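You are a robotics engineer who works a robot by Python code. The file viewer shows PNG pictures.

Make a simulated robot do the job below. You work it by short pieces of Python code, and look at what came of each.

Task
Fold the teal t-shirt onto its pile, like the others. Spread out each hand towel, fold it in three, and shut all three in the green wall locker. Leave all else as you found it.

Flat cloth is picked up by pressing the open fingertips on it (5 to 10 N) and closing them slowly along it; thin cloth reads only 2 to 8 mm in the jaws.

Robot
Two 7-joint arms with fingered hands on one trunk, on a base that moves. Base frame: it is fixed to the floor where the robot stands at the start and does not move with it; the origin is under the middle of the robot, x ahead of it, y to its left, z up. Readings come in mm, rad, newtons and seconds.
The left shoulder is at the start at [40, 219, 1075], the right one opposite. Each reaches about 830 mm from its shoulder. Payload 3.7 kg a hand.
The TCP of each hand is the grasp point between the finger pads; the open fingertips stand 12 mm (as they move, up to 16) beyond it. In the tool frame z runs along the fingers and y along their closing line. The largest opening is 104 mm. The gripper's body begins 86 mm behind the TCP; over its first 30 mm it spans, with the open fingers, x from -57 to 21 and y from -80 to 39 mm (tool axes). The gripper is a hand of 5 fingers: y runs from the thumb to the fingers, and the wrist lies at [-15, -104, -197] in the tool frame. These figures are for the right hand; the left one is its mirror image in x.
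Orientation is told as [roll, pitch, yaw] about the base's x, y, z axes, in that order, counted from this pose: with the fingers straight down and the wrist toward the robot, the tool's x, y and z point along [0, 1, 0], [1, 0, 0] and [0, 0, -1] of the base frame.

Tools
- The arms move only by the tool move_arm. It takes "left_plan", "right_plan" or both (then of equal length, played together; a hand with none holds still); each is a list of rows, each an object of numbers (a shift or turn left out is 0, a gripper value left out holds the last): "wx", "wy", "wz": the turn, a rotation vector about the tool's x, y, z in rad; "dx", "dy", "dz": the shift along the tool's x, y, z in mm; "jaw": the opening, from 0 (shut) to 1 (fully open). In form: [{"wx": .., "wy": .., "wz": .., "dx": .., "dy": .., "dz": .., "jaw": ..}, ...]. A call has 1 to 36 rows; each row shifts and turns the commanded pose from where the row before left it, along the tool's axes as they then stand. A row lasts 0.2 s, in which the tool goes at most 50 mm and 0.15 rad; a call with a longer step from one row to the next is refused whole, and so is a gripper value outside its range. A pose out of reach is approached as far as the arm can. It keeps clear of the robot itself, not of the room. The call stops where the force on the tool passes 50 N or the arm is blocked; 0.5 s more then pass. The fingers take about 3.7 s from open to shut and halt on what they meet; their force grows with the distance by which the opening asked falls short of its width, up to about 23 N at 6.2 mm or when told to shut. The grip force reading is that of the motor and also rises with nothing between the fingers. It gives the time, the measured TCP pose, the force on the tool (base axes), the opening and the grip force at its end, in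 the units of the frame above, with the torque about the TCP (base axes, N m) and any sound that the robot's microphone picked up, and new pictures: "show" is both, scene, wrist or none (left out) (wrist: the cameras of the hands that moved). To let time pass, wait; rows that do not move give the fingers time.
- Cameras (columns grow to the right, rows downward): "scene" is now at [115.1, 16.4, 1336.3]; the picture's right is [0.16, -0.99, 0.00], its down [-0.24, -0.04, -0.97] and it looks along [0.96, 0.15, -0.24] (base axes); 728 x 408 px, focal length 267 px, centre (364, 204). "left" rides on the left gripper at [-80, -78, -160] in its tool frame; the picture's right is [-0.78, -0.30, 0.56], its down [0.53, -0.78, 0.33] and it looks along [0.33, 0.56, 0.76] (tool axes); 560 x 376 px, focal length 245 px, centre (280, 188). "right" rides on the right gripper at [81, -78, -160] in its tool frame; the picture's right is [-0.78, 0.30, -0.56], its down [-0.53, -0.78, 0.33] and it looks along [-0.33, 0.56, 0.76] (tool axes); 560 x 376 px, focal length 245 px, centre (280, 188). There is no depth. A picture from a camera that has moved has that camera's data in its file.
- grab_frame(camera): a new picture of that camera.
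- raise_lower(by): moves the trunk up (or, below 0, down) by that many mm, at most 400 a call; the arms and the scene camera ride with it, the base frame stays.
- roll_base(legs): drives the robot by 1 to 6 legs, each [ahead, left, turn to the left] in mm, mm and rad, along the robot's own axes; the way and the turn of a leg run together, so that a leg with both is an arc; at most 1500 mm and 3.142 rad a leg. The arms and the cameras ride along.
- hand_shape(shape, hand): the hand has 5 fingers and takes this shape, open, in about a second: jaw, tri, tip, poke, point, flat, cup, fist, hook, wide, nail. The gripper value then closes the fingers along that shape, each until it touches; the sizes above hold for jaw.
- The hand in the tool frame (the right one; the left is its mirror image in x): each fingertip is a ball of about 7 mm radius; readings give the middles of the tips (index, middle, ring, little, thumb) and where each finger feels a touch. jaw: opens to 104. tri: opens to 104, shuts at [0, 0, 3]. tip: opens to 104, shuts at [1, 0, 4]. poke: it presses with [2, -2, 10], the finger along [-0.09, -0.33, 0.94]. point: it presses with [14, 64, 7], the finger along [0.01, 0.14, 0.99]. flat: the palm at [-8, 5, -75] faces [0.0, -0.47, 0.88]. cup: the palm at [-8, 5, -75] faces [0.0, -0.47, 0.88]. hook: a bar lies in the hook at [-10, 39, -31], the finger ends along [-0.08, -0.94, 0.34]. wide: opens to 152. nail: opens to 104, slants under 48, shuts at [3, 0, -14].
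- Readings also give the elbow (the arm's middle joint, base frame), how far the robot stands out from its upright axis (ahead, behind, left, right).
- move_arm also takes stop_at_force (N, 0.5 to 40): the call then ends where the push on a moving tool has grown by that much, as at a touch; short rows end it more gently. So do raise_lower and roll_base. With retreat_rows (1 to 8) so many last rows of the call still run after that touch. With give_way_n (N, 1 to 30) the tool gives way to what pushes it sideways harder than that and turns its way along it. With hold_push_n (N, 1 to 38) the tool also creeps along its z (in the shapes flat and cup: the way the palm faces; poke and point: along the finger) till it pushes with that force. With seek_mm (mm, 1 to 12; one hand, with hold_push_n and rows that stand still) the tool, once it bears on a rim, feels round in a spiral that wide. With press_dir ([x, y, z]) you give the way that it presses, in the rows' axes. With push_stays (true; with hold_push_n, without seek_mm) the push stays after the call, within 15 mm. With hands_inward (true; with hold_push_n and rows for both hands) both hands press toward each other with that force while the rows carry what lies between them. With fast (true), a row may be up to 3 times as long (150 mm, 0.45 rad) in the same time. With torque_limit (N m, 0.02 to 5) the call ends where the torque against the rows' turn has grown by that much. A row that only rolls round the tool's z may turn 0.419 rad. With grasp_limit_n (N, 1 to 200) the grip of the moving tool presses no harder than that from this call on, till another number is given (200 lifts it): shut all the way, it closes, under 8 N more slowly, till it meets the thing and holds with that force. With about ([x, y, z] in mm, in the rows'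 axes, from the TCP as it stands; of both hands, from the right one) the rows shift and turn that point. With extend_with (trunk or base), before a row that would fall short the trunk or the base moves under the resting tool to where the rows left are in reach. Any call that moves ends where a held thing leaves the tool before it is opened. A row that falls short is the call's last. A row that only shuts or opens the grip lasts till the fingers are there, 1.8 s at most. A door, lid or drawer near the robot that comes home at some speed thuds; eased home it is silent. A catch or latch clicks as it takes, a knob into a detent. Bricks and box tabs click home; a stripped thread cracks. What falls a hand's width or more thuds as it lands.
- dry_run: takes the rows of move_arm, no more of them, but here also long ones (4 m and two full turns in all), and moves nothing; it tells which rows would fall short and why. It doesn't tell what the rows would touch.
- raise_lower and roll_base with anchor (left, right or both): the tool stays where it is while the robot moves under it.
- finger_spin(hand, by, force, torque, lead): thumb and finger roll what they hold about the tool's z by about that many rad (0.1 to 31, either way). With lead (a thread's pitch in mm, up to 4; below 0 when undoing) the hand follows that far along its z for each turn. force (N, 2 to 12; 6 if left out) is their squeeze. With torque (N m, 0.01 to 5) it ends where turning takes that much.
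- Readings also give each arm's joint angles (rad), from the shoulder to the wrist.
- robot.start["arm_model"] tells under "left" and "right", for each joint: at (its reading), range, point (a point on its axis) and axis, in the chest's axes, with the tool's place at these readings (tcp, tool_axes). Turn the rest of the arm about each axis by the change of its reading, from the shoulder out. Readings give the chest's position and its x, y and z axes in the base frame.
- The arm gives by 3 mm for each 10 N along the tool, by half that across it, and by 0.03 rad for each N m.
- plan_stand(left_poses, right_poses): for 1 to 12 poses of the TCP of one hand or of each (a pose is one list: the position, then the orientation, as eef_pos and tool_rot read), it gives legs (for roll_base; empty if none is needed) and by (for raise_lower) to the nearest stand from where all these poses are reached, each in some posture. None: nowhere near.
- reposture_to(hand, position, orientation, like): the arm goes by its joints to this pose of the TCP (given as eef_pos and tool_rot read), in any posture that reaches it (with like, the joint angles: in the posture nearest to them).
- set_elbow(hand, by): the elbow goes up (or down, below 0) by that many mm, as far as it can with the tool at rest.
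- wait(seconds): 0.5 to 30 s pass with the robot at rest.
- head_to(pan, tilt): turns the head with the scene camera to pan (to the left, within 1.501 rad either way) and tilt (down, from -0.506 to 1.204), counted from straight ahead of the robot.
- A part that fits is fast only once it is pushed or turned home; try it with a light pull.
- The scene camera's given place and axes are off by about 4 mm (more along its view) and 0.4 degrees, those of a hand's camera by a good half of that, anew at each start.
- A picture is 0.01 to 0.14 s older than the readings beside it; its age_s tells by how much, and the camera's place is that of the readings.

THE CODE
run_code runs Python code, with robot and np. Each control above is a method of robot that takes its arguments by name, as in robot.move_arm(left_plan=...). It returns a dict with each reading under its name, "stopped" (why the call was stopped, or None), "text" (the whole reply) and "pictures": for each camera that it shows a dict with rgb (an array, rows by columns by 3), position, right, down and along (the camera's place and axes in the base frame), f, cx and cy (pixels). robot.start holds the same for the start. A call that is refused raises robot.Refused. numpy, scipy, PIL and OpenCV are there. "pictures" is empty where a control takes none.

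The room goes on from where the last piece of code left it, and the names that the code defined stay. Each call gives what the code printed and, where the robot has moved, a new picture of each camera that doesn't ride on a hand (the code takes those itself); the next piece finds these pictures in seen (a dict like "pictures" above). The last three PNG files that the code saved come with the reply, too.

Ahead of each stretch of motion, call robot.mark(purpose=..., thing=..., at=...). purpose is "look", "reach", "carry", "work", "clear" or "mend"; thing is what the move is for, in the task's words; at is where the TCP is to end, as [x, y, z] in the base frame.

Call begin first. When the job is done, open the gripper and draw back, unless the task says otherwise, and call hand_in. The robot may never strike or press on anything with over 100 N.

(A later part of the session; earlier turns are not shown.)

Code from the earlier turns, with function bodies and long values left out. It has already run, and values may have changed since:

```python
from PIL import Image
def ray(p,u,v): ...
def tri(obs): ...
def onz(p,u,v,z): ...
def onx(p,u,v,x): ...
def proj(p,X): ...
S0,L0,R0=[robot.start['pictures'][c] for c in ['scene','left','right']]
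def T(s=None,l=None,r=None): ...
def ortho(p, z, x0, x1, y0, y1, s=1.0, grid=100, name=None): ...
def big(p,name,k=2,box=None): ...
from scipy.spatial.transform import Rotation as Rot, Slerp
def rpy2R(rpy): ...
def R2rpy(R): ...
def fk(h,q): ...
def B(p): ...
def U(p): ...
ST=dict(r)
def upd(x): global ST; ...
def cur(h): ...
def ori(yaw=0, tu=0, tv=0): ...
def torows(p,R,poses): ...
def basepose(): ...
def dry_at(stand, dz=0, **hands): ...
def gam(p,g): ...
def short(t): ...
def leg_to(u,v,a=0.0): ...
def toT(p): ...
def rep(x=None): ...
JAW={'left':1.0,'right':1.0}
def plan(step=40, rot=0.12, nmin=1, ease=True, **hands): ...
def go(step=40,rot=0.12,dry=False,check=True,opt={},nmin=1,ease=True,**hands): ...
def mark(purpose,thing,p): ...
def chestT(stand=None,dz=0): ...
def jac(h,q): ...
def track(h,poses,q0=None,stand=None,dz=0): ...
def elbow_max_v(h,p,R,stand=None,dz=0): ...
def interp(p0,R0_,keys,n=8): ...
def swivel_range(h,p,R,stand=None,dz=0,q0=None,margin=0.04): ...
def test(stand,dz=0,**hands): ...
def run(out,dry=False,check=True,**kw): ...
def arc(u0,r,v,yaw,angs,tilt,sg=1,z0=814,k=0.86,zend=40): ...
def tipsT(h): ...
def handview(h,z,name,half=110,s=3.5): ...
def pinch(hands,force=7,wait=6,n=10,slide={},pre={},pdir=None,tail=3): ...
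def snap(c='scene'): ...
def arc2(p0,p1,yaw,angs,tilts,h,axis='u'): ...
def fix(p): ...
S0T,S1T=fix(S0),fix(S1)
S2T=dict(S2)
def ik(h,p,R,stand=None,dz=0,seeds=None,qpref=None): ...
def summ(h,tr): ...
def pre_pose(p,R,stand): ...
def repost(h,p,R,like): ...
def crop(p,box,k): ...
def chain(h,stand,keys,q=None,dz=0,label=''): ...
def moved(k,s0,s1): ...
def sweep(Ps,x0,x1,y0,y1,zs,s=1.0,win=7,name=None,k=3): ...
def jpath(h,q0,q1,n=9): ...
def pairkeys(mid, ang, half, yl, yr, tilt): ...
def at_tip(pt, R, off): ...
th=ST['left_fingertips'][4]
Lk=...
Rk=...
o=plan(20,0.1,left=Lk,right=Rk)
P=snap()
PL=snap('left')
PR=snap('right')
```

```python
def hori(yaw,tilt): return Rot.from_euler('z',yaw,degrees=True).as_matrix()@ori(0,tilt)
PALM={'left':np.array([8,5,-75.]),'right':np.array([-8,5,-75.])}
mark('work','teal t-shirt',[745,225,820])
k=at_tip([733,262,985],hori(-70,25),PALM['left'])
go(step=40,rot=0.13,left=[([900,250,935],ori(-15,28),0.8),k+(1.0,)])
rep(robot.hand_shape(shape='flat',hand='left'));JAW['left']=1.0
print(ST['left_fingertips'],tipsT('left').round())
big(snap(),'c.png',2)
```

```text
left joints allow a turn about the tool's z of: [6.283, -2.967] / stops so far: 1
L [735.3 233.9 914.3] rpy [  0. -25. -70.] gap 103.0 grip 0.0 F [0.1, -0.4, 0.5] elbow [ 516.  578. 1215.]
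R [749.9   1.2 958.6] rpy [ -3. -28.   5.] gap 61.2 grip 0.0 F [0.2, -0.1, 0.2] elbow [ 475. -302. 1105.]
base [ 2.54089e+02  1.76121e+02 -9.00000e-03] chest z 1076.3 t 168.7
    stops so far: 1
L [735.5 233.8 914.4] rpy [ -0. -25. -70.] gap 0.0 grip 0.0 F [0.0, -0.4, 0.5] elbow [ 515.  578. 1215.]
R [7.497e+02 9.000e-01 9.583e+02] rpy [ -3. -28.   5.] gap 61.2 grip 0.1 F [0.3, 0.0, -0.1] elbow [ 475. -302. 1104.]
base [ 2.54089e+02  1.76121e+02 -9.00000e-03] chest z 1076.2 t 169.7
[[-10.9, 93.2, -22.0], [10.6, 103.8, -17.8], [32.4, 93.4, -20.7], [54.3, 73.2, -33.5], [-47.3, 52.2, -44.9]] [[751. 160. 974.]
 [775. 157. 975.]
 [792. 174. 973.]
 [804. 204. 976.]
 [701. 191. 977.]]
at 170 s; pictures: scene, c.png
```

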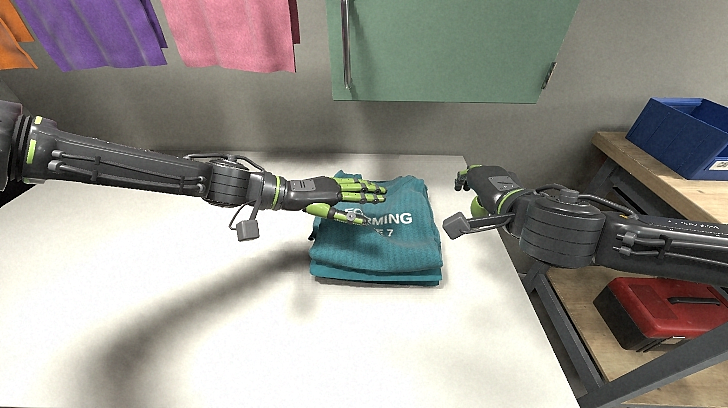

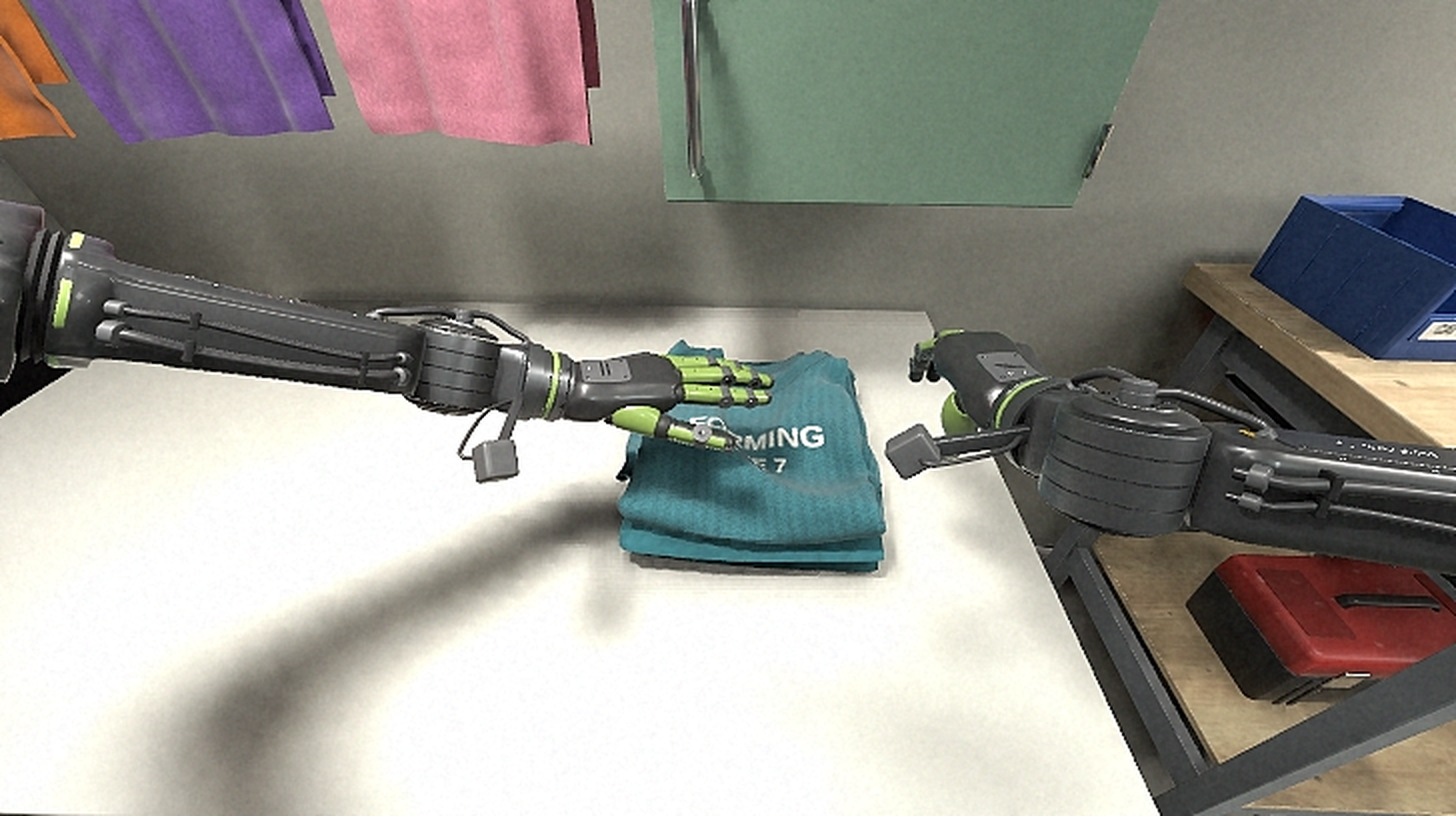

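```python
Rf=hori(-82,27)
go(step=30,left=[at_tip([728,240,900],Rf,PALM['left'])])
go(step=5,ease=False,left=[at_tip([726,240,840],Rf,PALM['left'])],opt=dict(stop_at_force=12))
print(tipsT('left').round())
p,R=cur('left');go(step=30,left=[(p+[0,0,60],R),(p+[10,60,110],hori(-60,27))])
P=snap();PR=snap('right');Image.fromarray(crop(P,(280,140,480,300),5)).save('c.png');big(PR,'b.png',2);big(snap('left'),'a.png',2)
```

```text
left joints allow a turn about the tool's z of: [4.887, -3.142] / stops so far: 1
L [725.  210.8 830. ] rpy [  0. -27. -82.] gap 0.0 grip 0.0 F [0.0, -0.4, 0.3] elbow [ 553.  574. 1127.]
R [7.497e+02 9.000e-01 9.583e+02] rpy [ -3. -28.   5.] gap 61.2 grip 0.0 F [0.3, 0.1, 0.1] elbow [ 475. -302. 1104.]
base [ 2.54089e+02  1.76121e+02 -9.00000e-03] chest z 1075.2 t 171.6
STOPPED: stopped in row 11 (left hand): the force on the tool changed by as much as was asked; the commanded pose now lies on the row's line, as far along as the tool got
    left joints allow a turn about the tool's z of: [4.887, -3.316] / stops so far: 1 / stopped in row 11 (left hand): the force on the tool changed by as much as was asked; the commanded pose now lies on the row's line, as far along as the tool got
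L [722.7 210.1 791.6] rpy [  0. -27. -82.] gap 96.0 grip 0.1 F [-0.7, 0.1, 4.9] elbow [ 558.  574. 1095.]
R [749.9   1.1 958.1] rpy [ -3. -28.   5.] gap 61.2 grip 0.1 F [0.1, -0.1, 0.0] elbow [ 475. -301. 1104.]
base [ 2.54089e+02  1.76121e+02 -9.00000e-03] chest z 1075.2 t 174.5
[[722. 135. 860.]
 [746. 127. 858.]
 [765. 139. 858.]
 [784. 167. 860.]
 [688. 175. 859.]]
    left joints allow a turn about the tool's z of: [6.283, -2.793] / stops so far: 1
L [732.8 270.3 899.6] rpy [ -0. -27. -60.] gap 0.0 grip 0.1 F [0.1, 0.1, -0.3] elbow [ 485.  634. 1165.]
R [749.9   1.2 958.3] rpy [ -3. -28.   5.] gap 61.2 grip 0.0 F [0.3, -0.1, -0.4] elbow [ 475. -302. 1104.]
base [ 2.54089e+02  1.76121e+02 -9.00000e-03] chest z 1075.2 t 176.4
at 176 s; pictures: scene, c.png, b.png, a.png
```

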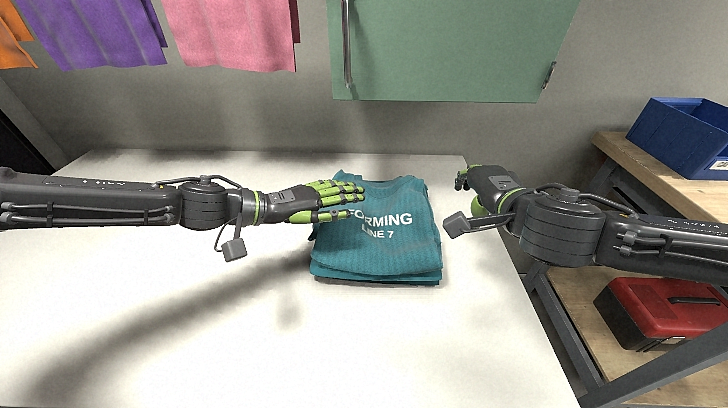

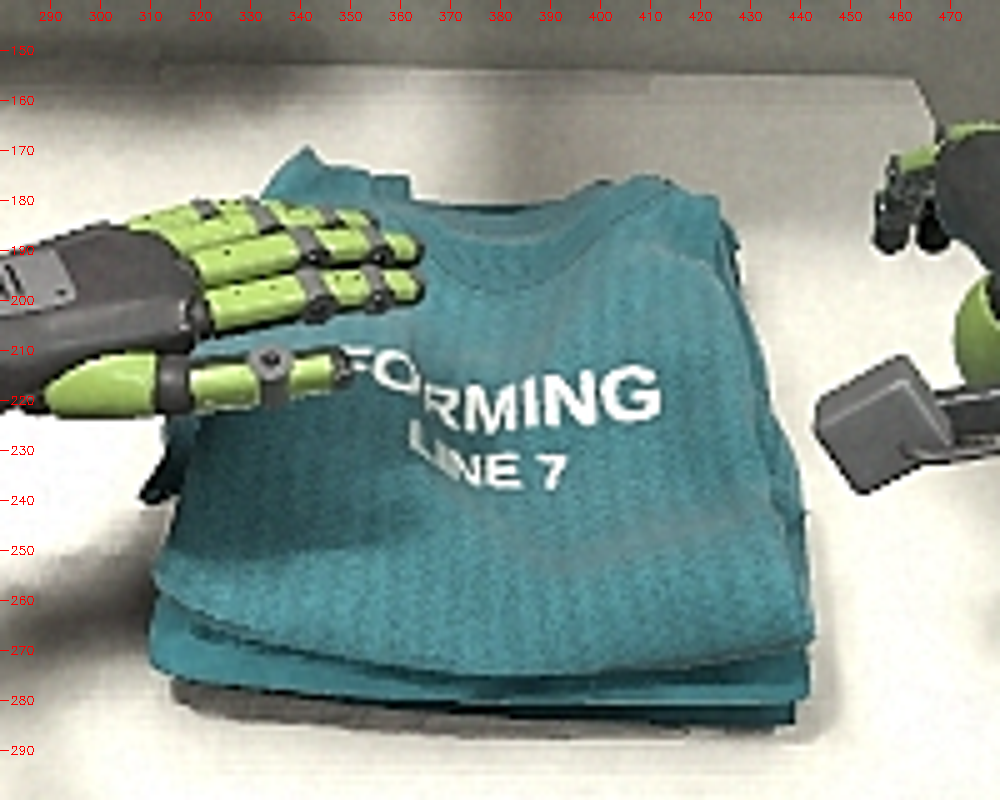

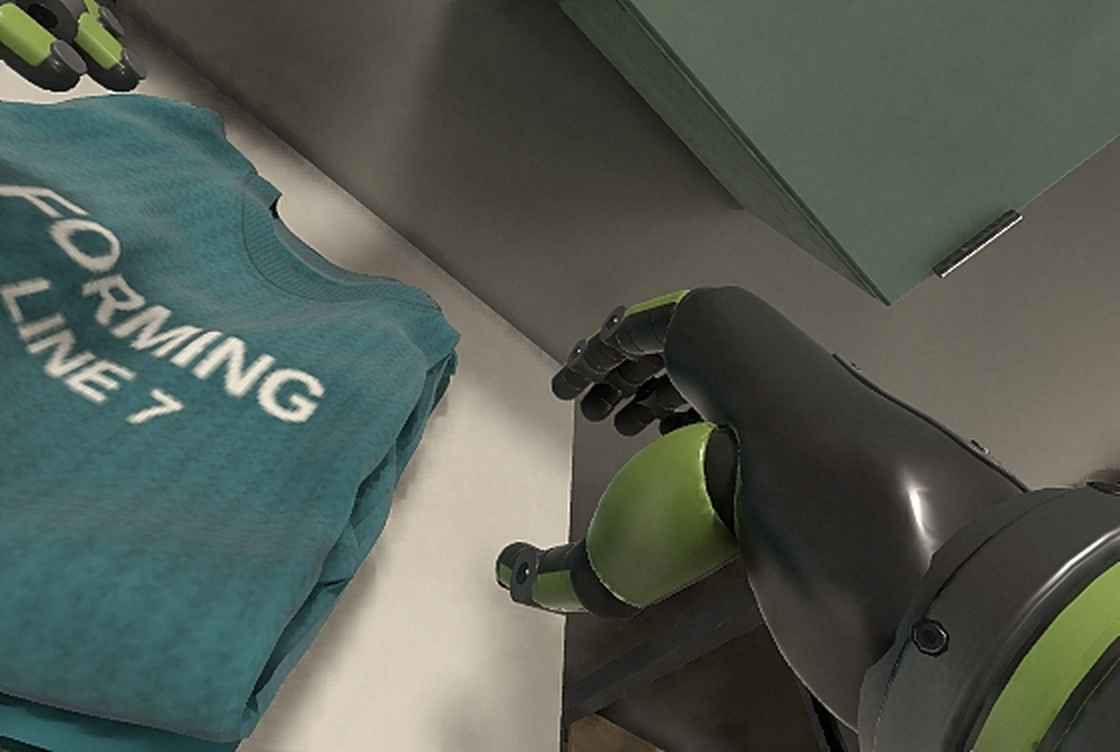

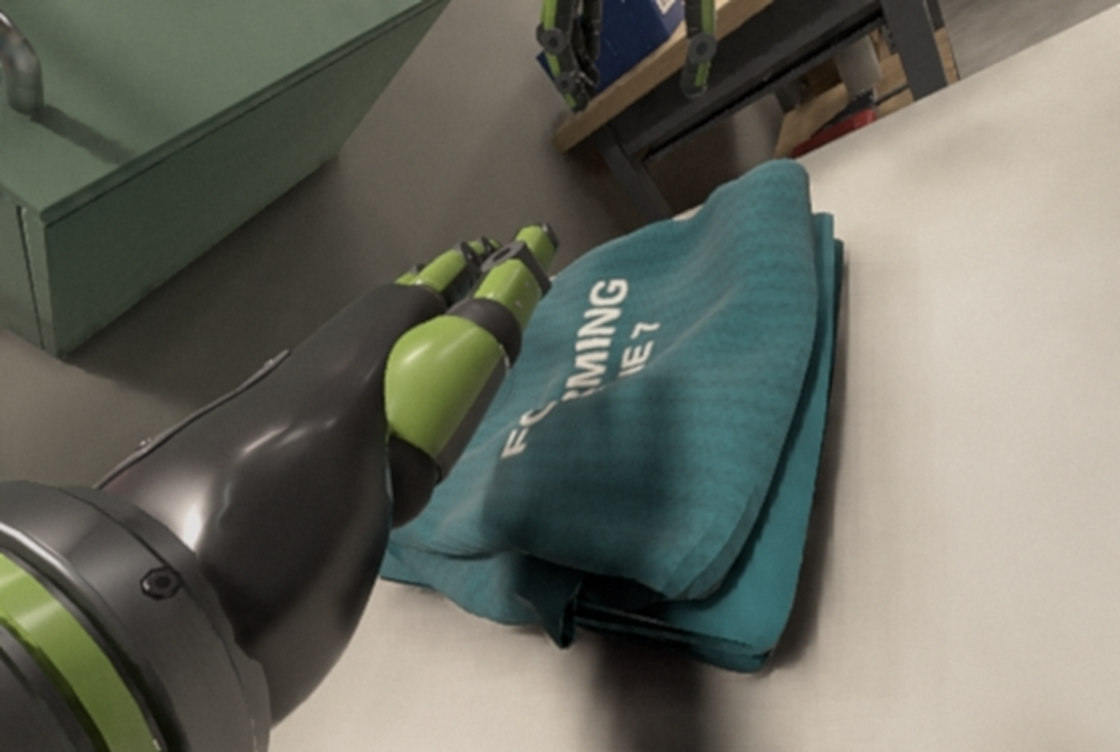

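```python
rep(robot.hand_shape(shape='flat',hand='right'));JAW['right']=1.0
Rl_,Rr_=hori(-18,27),hori(10,27)
mark('work','teal t-shirt',[850,250,800])
go(step=35,left=[at_tip([825,262,945],Rl_,PALM['left']),at_tip([830,262,895],Rl_,PALM['left'])],right=[at_tip([715,68,960],Rr_,PALM['right']),at_tip([715,70,895],Rr_,PALM['right'])])
rows=[dict(dx=0.0)]*10
rep(robot.move_arm(left_plan=rows,right_plan=rows,hold_push_n=10))
print(tipsT('left').round(),tipsT('right').round())
pl,Rl=cur('left');pr,Rr=cur('right')
mark('clear','teal t-shirt',[760,400,900])
go(step=35,left=[(pl+[0,0,55],Rl),(pl+[-70,150,110],hori(-25,27))],right=[(pr+[0,0,55],Rr),(pr+[0,-90,110],Rr)])
P=snap();PR=snap('right');PL=snap('left');Image.fromarray(crop(P,(280,140,480,300),5)).save('c.png');big(PR,'b.png',2);big(PL,'a.png',2)
```

```text
stops so far: 1
L [732.9 270.  899.6] rpy [ -0. -27. -60.] gap 0.0 grip 0.2 F [0.1, -0.1, -0.2] elbow [ 486.  633. 1165.]
R [749.8   1.4 958.4] rpy [ -3. -28.   5.] gap 96.0 grip 0.1 F [0.2, -0.1, 0.1] elbow [ 475. -302. 1104.]
base [ 2.54089e+02  1.76121e+02 -9.00000e-03] chest z 1075.2 t 177.3
    left joints allow a turn about the tool's z of: [5.934, -2.443] / right joints allow a turn about the tool's z of: [1.571, -1.396] / stops so far: 1
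L [855.6 245.9 825.9] rpy [  0. -27. -18.] gap 0.0 grip 0.1 F [0.3, 0.3, -0.5] elbow [ 563.  565. 1054.]
R [744.   81.3 826.4] rpy [ -0. -27.  10.] gap 96.0 grip 0.0 F [0.1, 0.2, 0.0] elbow [ 531. -247. 1030.]
base [ 2.54089e+02  1.76121e+02 -9.00000e-03] chest z 1075.6 t 180.3
    left_mean force: [0.56, 0.1, 2.14] / right_mean force: [0.51, -0.11, 1.69] / left joints allow a turn about the tool's z of: [5.934, -2.618] / right joints allow a turn about the tool's z of: [1.571, -5.934] / stops so far: 1
L [855.7 245.4 795.3] rpy [  0. -27. -18.] gap 0.0 grip 0.1 F [0.9, -0.1, 5.4] elbow [ 563.  560. 1031.]
R [742.7  81.5 794.4] rpy [  0. -27.  10.] gap 96.0 grip 0.0 F [0.9, 0.0, 4.2] elbow [ 528. -244. 1008.]
base [ 2.54089e+02  1.76121e+02 -9.00000e-03] chest z 1075.4 t 182.8
[[923. 211. 862.]
 [941. 229. 862.]
 [937. 253. 862.]
 [921. 281. 861.]
 [871. 198. 864.]] [[814. 106. 860.]
 [830.  86. 861.]
 [824.  62. 860.]
 [803.  36. 861.]
 [764. 126. 862.]]
    left joints allow a turn about the tool's z of: [0.349, -2.269] / right joints allow a turn about the tool's z of: [1.745, -0.698] / stops so far: 1
L [784.6 395.5 902.2] rpy [  0. -27. -25.] gap 0.0 grip 0.0 F [0.2, 0.2, -0.4] elbow [ 421.  686. 1101.]
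R [743.8  -8.2 902.5] rpy [ -0. -27.  10.] gap 0.0 grip 0.1 F [0.1, 0.0, -0.1] elbow [ 448. -320. 1075.]
base [ 2.54089e+02  1.76121e+02 -9.00000e-03] chest z 1075.0 t 185.1
at 185 s; pictures: scene, c.png, b.png, a.png
```

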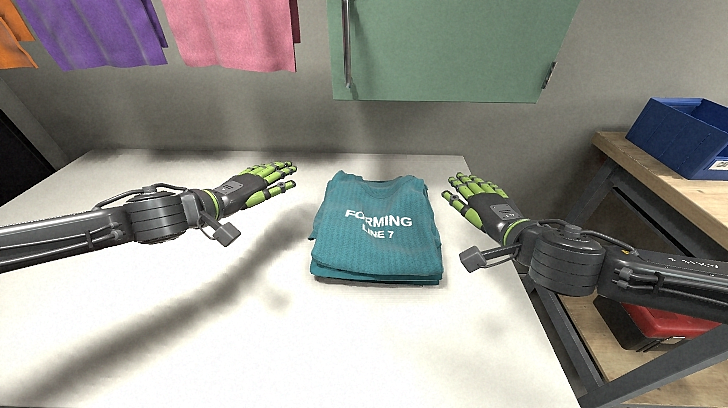

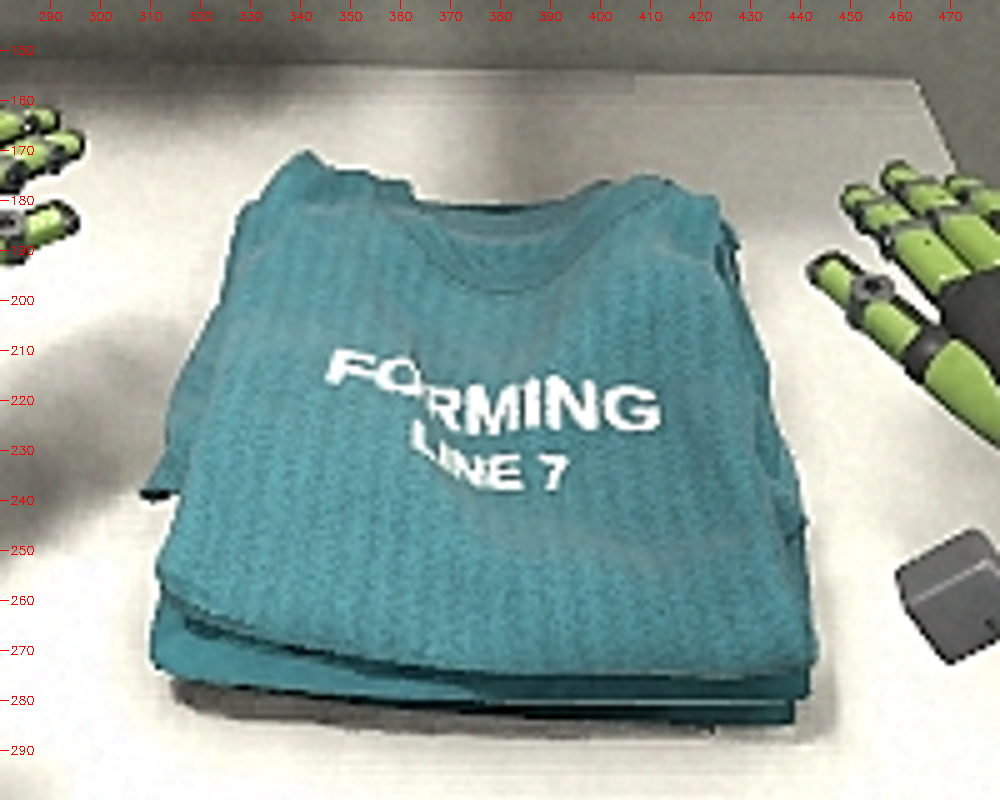

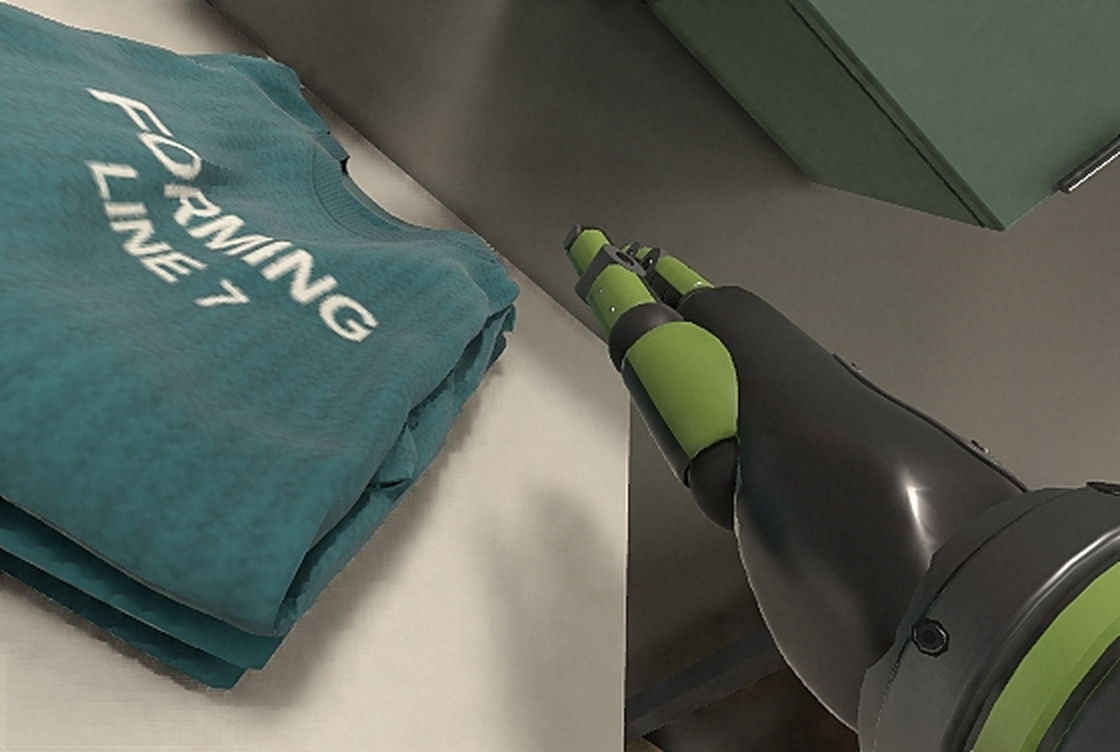

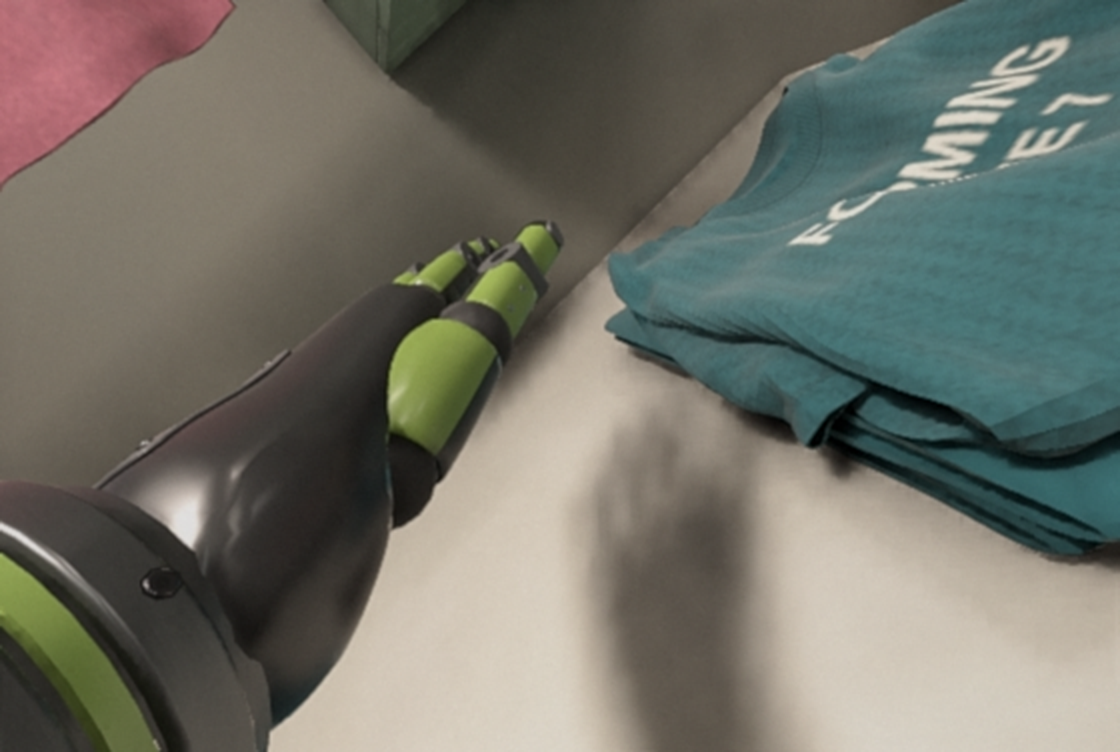

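```python
print('tab tip',tri([(P,308,239),(PL,813/2,446/2)]),'tab root',tri([(P,315.5,238.5),(PL,866/2,387/2)]))
print('F',tri([(P,345.5,216.5),(PR,89/2,91/2),(PL,830/2,243/2)]),'G',tri([(P,411.5,224),(PR,365/2,341/2),(PL,1070/2,44/2)]),'7',tri([(P,389,237.5),(PR,198/2,303/2),(PL,1110/2,97/2)]))
print('FR corner',tri([(P,443,273),(PR,280/2,636/2)]),'L shoulder',tri([(P,341,170.5),(PL,611/2,257/2)]))
ortho(P,850,600,1080,-30,380,2.2,grid=50,name='a.png')
```

```text
tab tip (array([759.8, 321.7, 838.5]), [1.1, 1.1]) tab root (array([744.3, 299.5, 858.4]), [1.1, 1.1])
F (array([802.2, 239.7, 870.9]), [1.0, 0.5, 1.1]) G (array([796.4,  86.8, 857.1]), [0.2, 0.7, 0.7]) 7 (array([755.1, 139.3, 855.7]), [0.8, 1.6, 2.2])
FR corner (array([670.8,  36.1, 849. ]), [0.5, 0.5]) L shoulder (array([981.7, 268.8, 877.5]), [2.1, 2.1])
at 185 s; pictures: a.png
```

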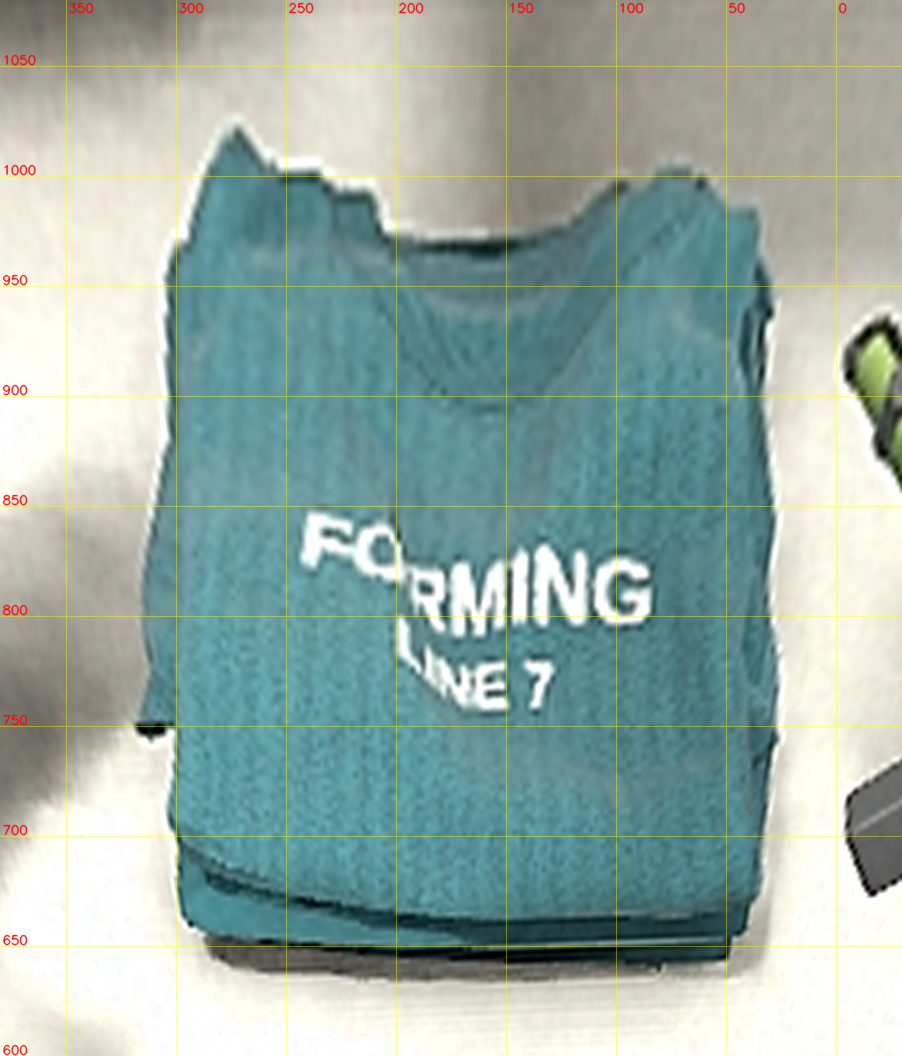

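```python
mark('look','green wall locker',cur('right')[0])
rep(robot.head_to(pan=0.2,tilt=0.25))
S3=snap();big(S3,'a.png',2)
Image.fromarray(crop(S3,(370,90,680,330),4)).save('b.png')
```

```text
stops so far: 1
L [785.1 395.3 902.1] rpy [  0. -27. -25.] gap 0.0 grip 0.0 F [0.1, 0.2, -0.3] elbow [ 422.  685. 1101.]
R [743.5  -8.1 902.6] rpy [ -0. -27.  10.] gap 0.0 grip 0.0 F [0.5, 0.0, 0.2] elbow [ 448. -320. 1075.]
base [ 2.54089e+02  1.76121e+02 -9.00000e-03] chest z 1075.1 t 186.4
at 186 s; pictures: scene, a.png, b.png
```

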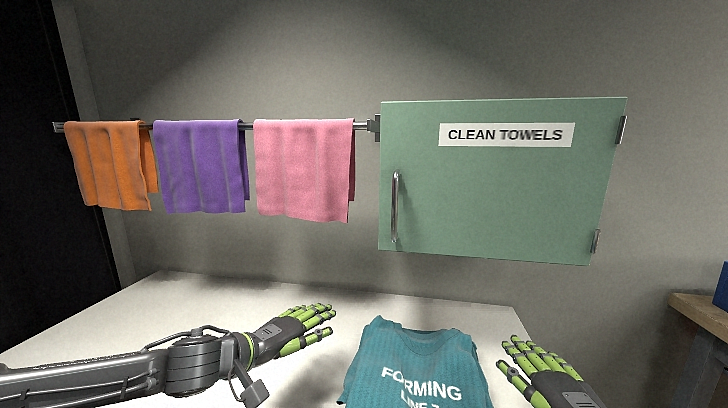

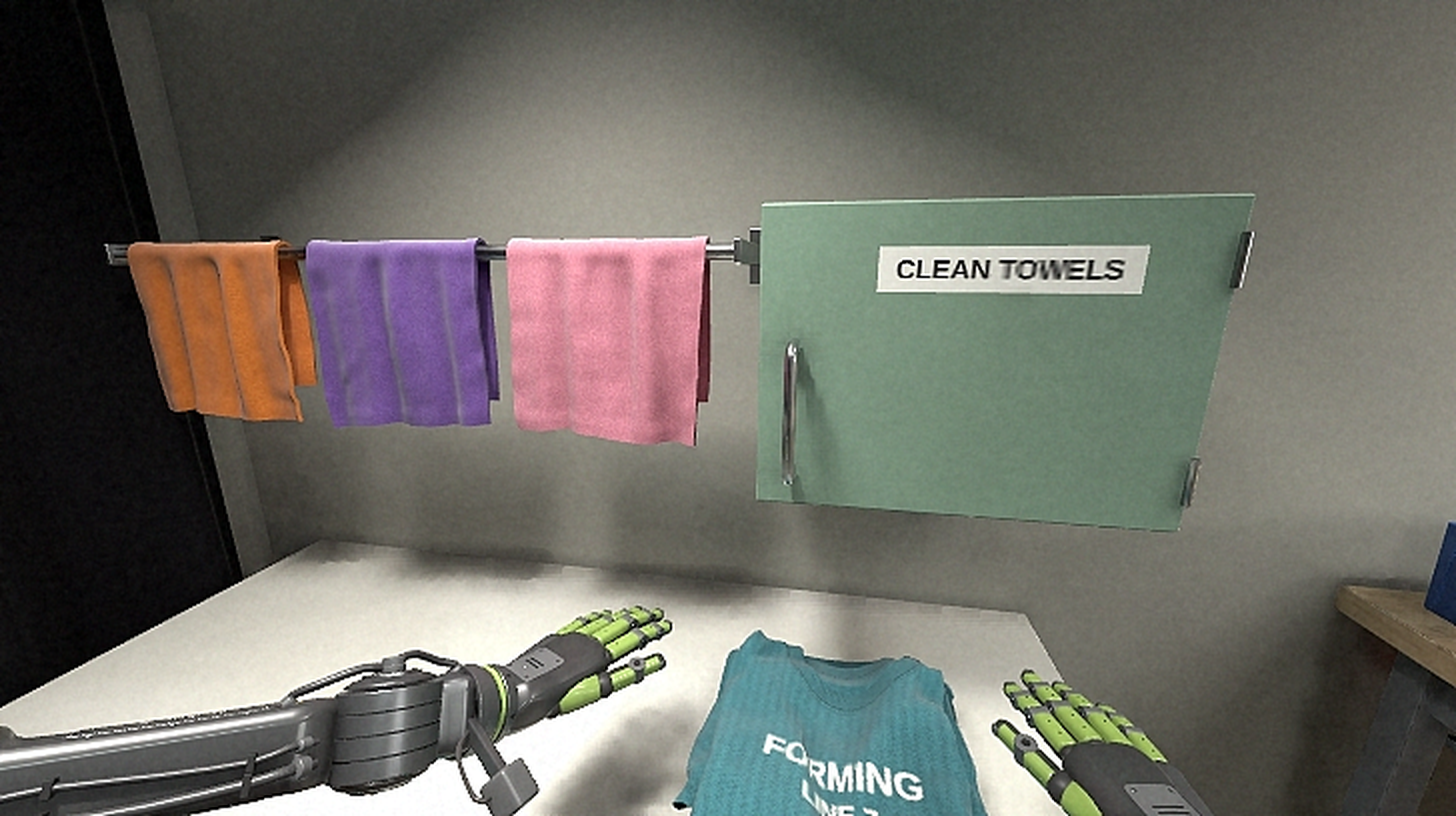

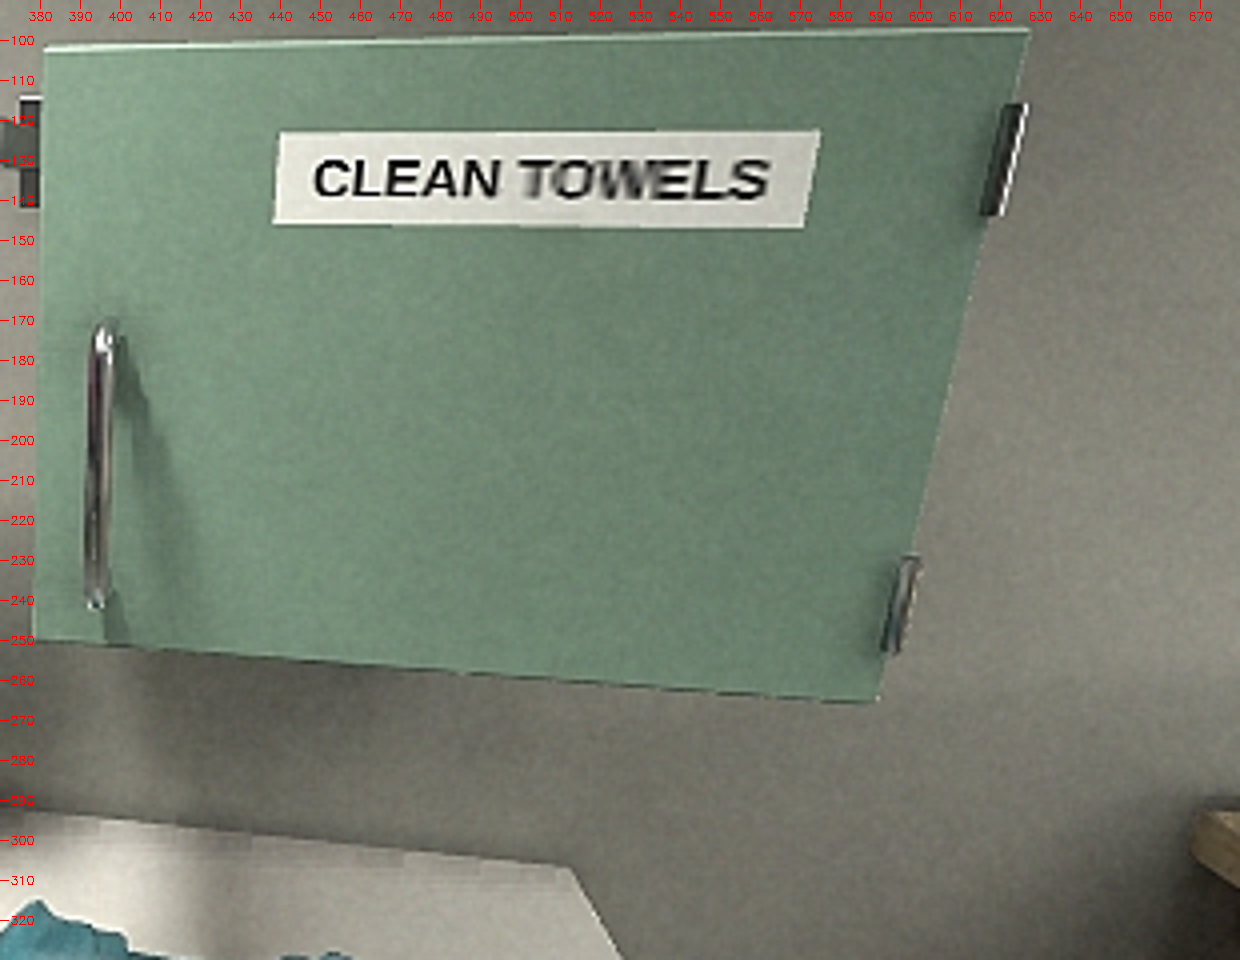

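```python
L0T=toT(L0);R0T=toT(R0)
def TT(**k):
    D=dict(s0=S0T,s1=S1T,s2=S2T,s3=S3,l0=L0T,r0=R0T)
    return tri([(D[a],b[0]/2,b[1]/2) for a,b in k.items()])
print('door BL',TT(s0=(632,431),s1=(933,207),s2=(1122,153),s3=(756,499),l0=(528,197)))
print('door BR',TT(s0=(892,441),s1=(1308,264),s3=(1179,531),r0=(538,213)))
print('door TL',onx(S3,381,102,910).round(),'TR',onx(S3,627,97.5,905).round())
print('handle bot',TT(s0=(643,413),s1=(958,185),s2=(1188,124),s3=(787,481),l0=(537,172)))
print('handle top',TT(s0=(642,324),s1=(985,66),s3=(792,349),l0=(450,68)))
print('hinge low',TT(s0=(895,408),s1=(1341,216),s3=(1191,482),r0=(557,191)),'hinge up',TT(s0=(907,268),s3=(1243,260),r0=(667,69)))
print('pink BR',TT(s0=(594,399),s1=(897,165),s2=(1035,109),s3=(696,445),l0=(447,200)))
print('pink BL',TT(s0=(461,391),s1=(766,145),s2=(852,99),s3=(516,428)))
print('pink back R',TT(s0=(604,369),s1=(918,129),s3=(708,401),l0=(422,158)))
print('pink TR',TT(s0=(596,252),s3=(707,238),l0=(276,24)),'TL',onx(S3,507/2,241/2,1005).round())
print('purple BR',TT(s0=(443,388),s1=(747,139),s2=(821,95),s3=(489,424)))
print('purple BL',TT(s0=(320,393),s1=(645,137),s2=(640,107),s3=(333,426)))
print('purple back R',TT(s0=(450,370),s1=(756,121),s3=(498,400)))
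print('orange BR',TT(s0=(295,390),s1=(626,130),s2=(595,102),s3=(302,421)))
print('orange BL',TT(s0=(183,383),s1=(550,120),s2=(423,95),s3=(171,410)))
print('orange back R',TT(s0=(305,362),s1=(635,103),s2=(600,56),s3=(316,386)))
print('rail end',onx(S3,106/2,254/2,1010).round(),'orange TL',onx(S3,128/2,246/2,1005).round())
```

```text
door BL (array([ 896.8,  263.2, 1101.9]), [1.5, 2.3, 2.0, 0.3, 2.5])
door BR (array([ 888.4, -132.3, 1104.6]), [0.7, 2.0, 1.7, 0.7])
door TL [ 910.  263. 1402.] TR [ 905. -142. 1399.]
handle bot (array([ 859. ,  229.7, 1142.2]), [2.7, 2.3, 1.5, 2.6, 4.3])
handle top (array([ 885.9,  232.6, 1269.7]), [4.0, 4.1, 5.3, 5.6])
hinge low (array([ 886.2, -132.1, 1154.3]), [1.4, 1.9, 1.1, 1.5]) hinge up (array([ 885.6, -132.8, 1348.6]), [2.0, 1.1, 1.3])
pink BR (array([ 968.8,  351. , 1134.5]), [1.9, 1.2, 2.6, 3.8, 6.1])
pink BL (array([ 964.7,  585.9, 1143.1]), [3.5, 2.7, 1.3, 2.3])
pink back R (array([1005.4,  342.3, 1181.2]), [1.1, 2.9, 2.3, 4.3])
pink TR (array([ 983.7,  335.8, 1377.1]), [1.2, 1.8, 0.9]) TL [1005.  596. 1377.]
purple BR (array([ 968.5,  625.4, 1146.7]), [1.6, 0.9, 1.5, 0.8])
purple BL (array([ 959.8,  859.9, 1132.7]), [2.2, 2.4, 1.8, 2.1])
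purple back R (array([ 998.1,  628. , 1173. ]), [2.4, 2.0, 0.6])
orange BR (array([ 969.7,  920.6, 1136. ]), [0.8, 1.6, 1.8, 0.8])
orange BL (array([ 966.5, 1148.5, 1141.7]), [3.3, 2.5, 1.2, 1.9])
orange back R (array([ 992.4,  911.4, 1183.2]), [2.0, 0.6, 1.2, 1.5])
rail end [1010. 1258. 1366.] orange TL [1005. 1204. 1376.]
at 186 s; pictures: none, as the robot has not moved
```

```python
HING=np.array([887,-132,0.]);H0=np.array([861,230,1205.])
RH=np.array([[0,0,1],[0,-1,0],[1,0,0.]]).T
def Rz(d): return Rot.from_euler('z',d,degrees=True).as_matrix()
def doorpose(phi,lead,back=0):
    R=Rz(phi+lead)@RH;p=HING+Rz(phi)@(H0-HING);return (p-R[:,2]*back,R)
pre=doorpose(0,15,75)
ks=[([770,60,1050],Slerp([0,1],Rot.from_matrix([cur('right')[1],pre[1]]))(0.5).as_matrix(),0.6),pre+(0.45,),doorpose(0,15)+(0.45,)]
ks2=[doorpose(a,l) for a,l in ((10,14),(25,10),(40,5),(55,0),(70,-5),(85,-12),(100,-20),(115,-30),(125,-38))]
o=plan(40,0.13,right=ks+ks2);tr=track('right',o['right']);summ('right',tr)
for t in tr[::4]: print(t[0].round(2),t[1][3].round(),t[1][5].round(),round(t[2],3))
run(o,dry=True)
```

```text
right err 0.389 margins [0.   0.36 0.3  0.09 0.1  0.   0.  ] q_end [ 2.84  1.61 -2.27  0.97  2.77 -1.59  0.44] elbow end [ 302. -360. 1073.] max v -13.0 min z 931.0
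[ 1.58  1.11 -1.76  2.34  0.3  -1.05  1.52] [ 447. -320. 1074.] [ 564.  -54. 1034.] 0.001
[ 1.54  1.02 -1.59  2.38  0.2  -1.26  1.97] [ 472. -305. 1070.] [ 555.  -23. 1064.] 0.0
[ 1.54  0.73 -1.44  2.34  0.14 -1.66  2.34] [ 539. -243. 1070.] [ 552.   49. 1100.] 0.0
[ 1.85  0.28 -1.51  2.03  0.3  -2.    2.85] [ 590. -113. 1162.] [ 556.  179. 1170.] 0.0
[ 1.79 -0.04 -1.45  1.49  0.16 -1.93  3.  ] [ 600.  -13. 1148.] [ 625.  276. 1190.] 0.0
[ 1.79  0.2  -1.35  2.07  0.26 -2.01  3.  ] [ 598.  -91. 1147.] [ 521.  189. 1190.] 0.003
[ 1.96  0.51 -1.11  2.39  0.77 -1.9   3.  ] [ 551. -184. 1193.] [ 442.   82. 1249.] 0.217
[ 2.8   1.71 -1.76  2.42  1.77 -0.95  2.02] [ 285. -360. 1051.] [ 401. -185. 1256.] 0.249
[ 2.76  2.14 -1.7   2.23  2.2  -1.14  1.33] [ 235. -320.  931.] [ 373. -314. 1190.] 0.0
[ 2.85  1.91 -1.93  1.5   2.46 -1.46  0.81] [ 270. -347.  988.] [ 438. -478. 1190.] 0.0
40 rows; DRY: right hand would fall short: row 8, 12, 13, 14, 15, 16, 17, 18, 19, 20 (row 8: joint 6, 7 at its end (1 is at the shoulder); short by 36.0 mm and 0.209 rad; another posture of the arm reaches the last pose; with extend_with the ro
at 186 s; pictures: scene
```

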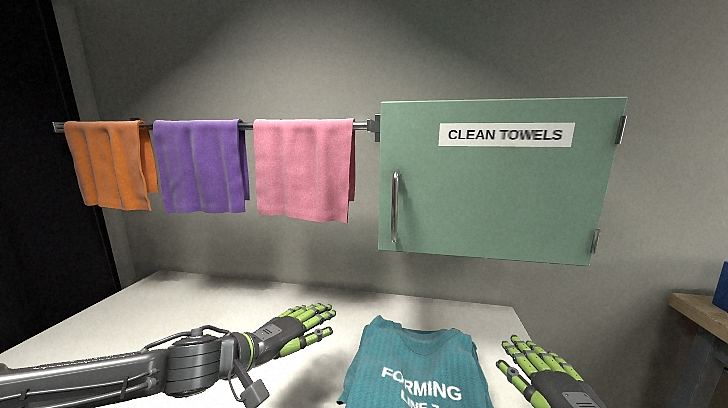

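```python
RH=np.array([[0,0,-1],[0,1,0],[1,0,0.]]).T
pre=doorpose(0,10,75)
ks=[([770,60,1050],Slerp([0,1],Rot.from_matrix([cur('right')[1],pre[1]]))(0.5).as_matrix(),0.6),pre+(0.45,),doorpose(0,10)+(0.45,)]
ks2=[doorpose(a,l) for a,l in ((10,8),(25,2),(40,-5),(55,-12),(70,-20),(85,-27),(100,-33),(115,-38),(122,-42))]
o=plan(40,0.13,right=ks+ks2);tr=track('right',o['right']);summ('right',tr)
for t in tr[::4]: print(t[0].round(2),t[1][3].round(),t[1][5].round(),round(t[2],3))
run(o,dry=True)
```

```text
right err 0.501 margins [0.   0.77 0.   0.15 2.53 0.06 1.57] q_end [ 2.97  1.58 -2.57  1.27  0.2   1.95  0.51] elbow end [ 307. -360. 1081.] max v -162.0 min z 1018.0
[ 1.61  1.11 -1.78  2.34  0.3  -1.04  1.43] [ 449. -319. 1077.] [ 565.  -52. 1035.] 0.001
[ 1.75  1.04 -1.79  2.36  0.22 -1.02  1.12] [ 465. -308. 1104.] [ 561.  -32. 1073.] 0.0
[ 1.92  0.93 -1.81  2.32  0.2  -0.9   0.81] [ 484. -287. 1142.] [ 568.   -8. 1116.] 0.0
[ 2.17  0.68 -1.82  2.14  0.32 -0.72  0.5 ] [ 507. -230. 1216.] [ 585.   52. 1191.] 0.0
[ 2.21  0.49 -1.88  1.83  0.27 -0.4   0.29] [ 526. -178. 1243.] [ 646.   88. 1220.] 0.0
[ 2.22  0.69 -1.85  2.01  0.23 -0.2   0.28] [ 497. -233. 1226.] [ 614.   36. 1220.] 0.0
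[ 2.53  1.12 -2.05  2.32  0.26  0.16  0.3 ] [ 385. -322. 1195.] [ 533.  -70. 1220.] 0.0
[ 2.92  1.65 -2.27  2.26 -0.15  0.87  0.75] [ 299. -360. 1062.] [ 493. -206. 1220.] 0.0
[ 2.96  1.78 -2.24  1.81 -0.05  1.58  0.74] [ 292. -356. 1024.] [ 511. -357. 1220.] 0.0
[ 2.97  1.64 -2.57  1.38  0.11  1.93  0.61] [ 304. -360. 1061.] [ 563. -448. 1166.] 0.326
40 rows; DRY: right hand would fall short: row 18, 19, 20 (row 18: joint 6 at its end (1 is at the shoulder); short by 21.0 mm and 0.035 rad; no clear posture reaches the last pose from here; it does with the base 0.0 mm ahead and -200.0 to the
at 186 s; pictures: scene
```

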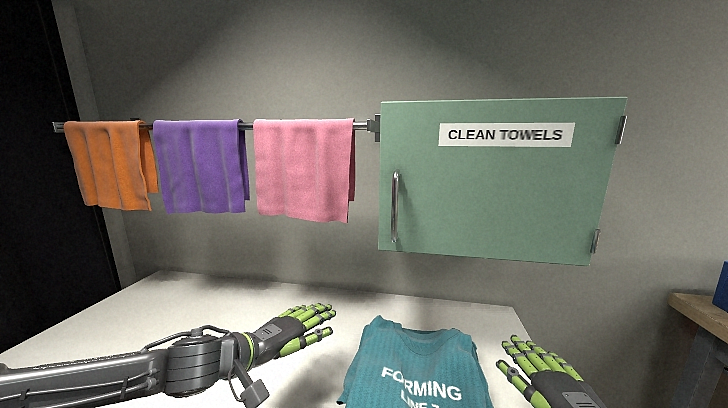

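```python
def doorkeys(end,lagend):
    A=np.linspace(0,end,9)[1:];return [doorpose(a,10+(lagend-10)*a/end) for a in A]
for st,end,lag in ((None,95,-38),((170,120,0),105,-40),((150,60,0),115,-42),((150,100,-0.25),115,-42)):
    q,e,err=ik('right',*pre,stand=st,qpref=[1.9,0.5,-1.5,1.8,0.2,-0.4,0.2])
    kk=[pre,doorpose(0,10)]+doorkeys(end,lag)+[doorpose(end,lag,60)]
    print(st,end,q.round(2),round(err,3));q=chain('right',st,kk,q)
```

```text
None 95 [ 1.96  0.58 -1.53  1.97  0.56 -0.59 -0.2 ] 0.0
   right err 0.002 margins [0.   0.71 0.17 0.1  1.76 0.09 2.09] q_end [ 2.97  1.8  -2.11  1.47 -0.06  1.92  0.85] elbow end [ 290. -356. 1019.] max v -171.0 min z 1001.0
(170, 120, 0) 105 [ 1.92  0.35 -1.58  1.56  0.59 -0.43 -0.28] 0.0
   right err 0.066 margins [0.01 0.58 0.   0.33 2.01 0.   2.43] q_end [ 1.46  1.4  -0.9   1.13  0.    2.01  0.57] elbow end [ 280. -408. 1080.] max v -135.0 min z 1080.0
(150, 60, 0) 115 [ 1.91  0.14 -1.58  1.33  0.6  -0.4  -0.3 ] 0.0
   right err 0.199 margins [0.13 0.31 0.   0.39 1.87 0.   2.44] q_end [ 1.64  1.29 -1.18  1.03  0.06  2.    0.49] elbow end [ 302. -456. 1075.] max v -113.0 min z 1075.0
(150, 100, -0.25) 115 [ 1.98 -0.09 -1.68  1.13  0.78 -0.14 -0.35] 0.0
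   right err 0.355 margins [0.88 0.01 0.32 0.39 1.89 0.05 2.12] q_end [ 1.75  0.99 -1.43  0.88  0.13  1.96  0.37] elbow end [ 259. -414. 1091.] max v -53.0 min z 1083.0
at 186 s; pictures: none, as the robot has not moved
```

```python
mark('reach','green wall locker',H0)
rep(robot.hand_shape(shape='jaw',hand='right'));rep(robot.hand_shape(shape='jaw',hand='left'));JAW['left']=JAW['right']=1.0
ks=[([765,60,1050],Slerp([0,1],Rot.from_matrix([cur('right')[1],pre[1]]))(0.5).as_matrix(),0.6),pre+(0.45,)]
go(step=42,rot=0.13,right=ks,left=[([790,440,930],ori(-15,45),0.8),([790,470,960],ori(0,70),0.65)])
PR=snap('right');P=snap();big(PR,'b.png',2);big(P,'a.png',2)
print('TCP target in right cam',proj(PR,H0)*2,proj(PR,H0+[0,0,-63])*2,proj(PR,H0+[0,0,60])*2)
```

```text
stops so far: 1
L [785.1 395.3 902.1] rpy [  0. -27. -25.] gap 0.0 grip 0.1 F [0.1, 0.2, -0.4] elbow [ 422.  685. 1101.]
R [743.4  -8.  902.5] rpy [ -0. -27.  10.] gap 99.6 grip 0.0 F [0.2, 0.0, -0.3] elbow [ 448. -320. 1075.]
base [ 2.54089e+02  1.76121e+02 -9.00000e-03] chest z 1075.1 t 187.3
    stops so far: 1
L [785.1 395.3 902. ] rpy [  0. -27. -25.] gap 97.5 grip 0.0 F [-0.1, 0.4, -0.3] elbow [ 422.  685. 1101.]
R [743.5  -8.1 902.6] rpy [ -0. -27.  10.] gap 103.5 grip 0.0 F [0.4, -0.2, -0.1] elbow [ 448. -320. 1075.]
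base [ 2.54089e+02  1.76121e+02 -9.00000e-03] chest z 1075.1 t 188.2
    left joints allow a turn about the tool's z of: [1.047, -1.92] / right joints allow a turn about the tool's z of: [2.793, -0.698] / stops so far: 1
L [789.7 470.2 960.3] rpy [ -0. -70.   0.] gap 67.6 grip 0.0 F [0.0, 0.3, -0.6] elbow [ 395.  695. 1043.]
R [ 787.7  216.2 1204.7] rpy [-90.  -0. 100.] gap 46.7 grip 0.2 F [0.3, -0.3, 0.1] elbow [ 507. -195. 1253.]
base [ 2.54089e+02  1.76121e+02 -9.00000e-03] chest z 1074.7 t 192.9
TCP target in right cam [472.36231129 493.84752886] [359.01740642 433.10139863] [563.8612539  542.88552215]
at 193 s; pictures: scene, b.png, a.png
```

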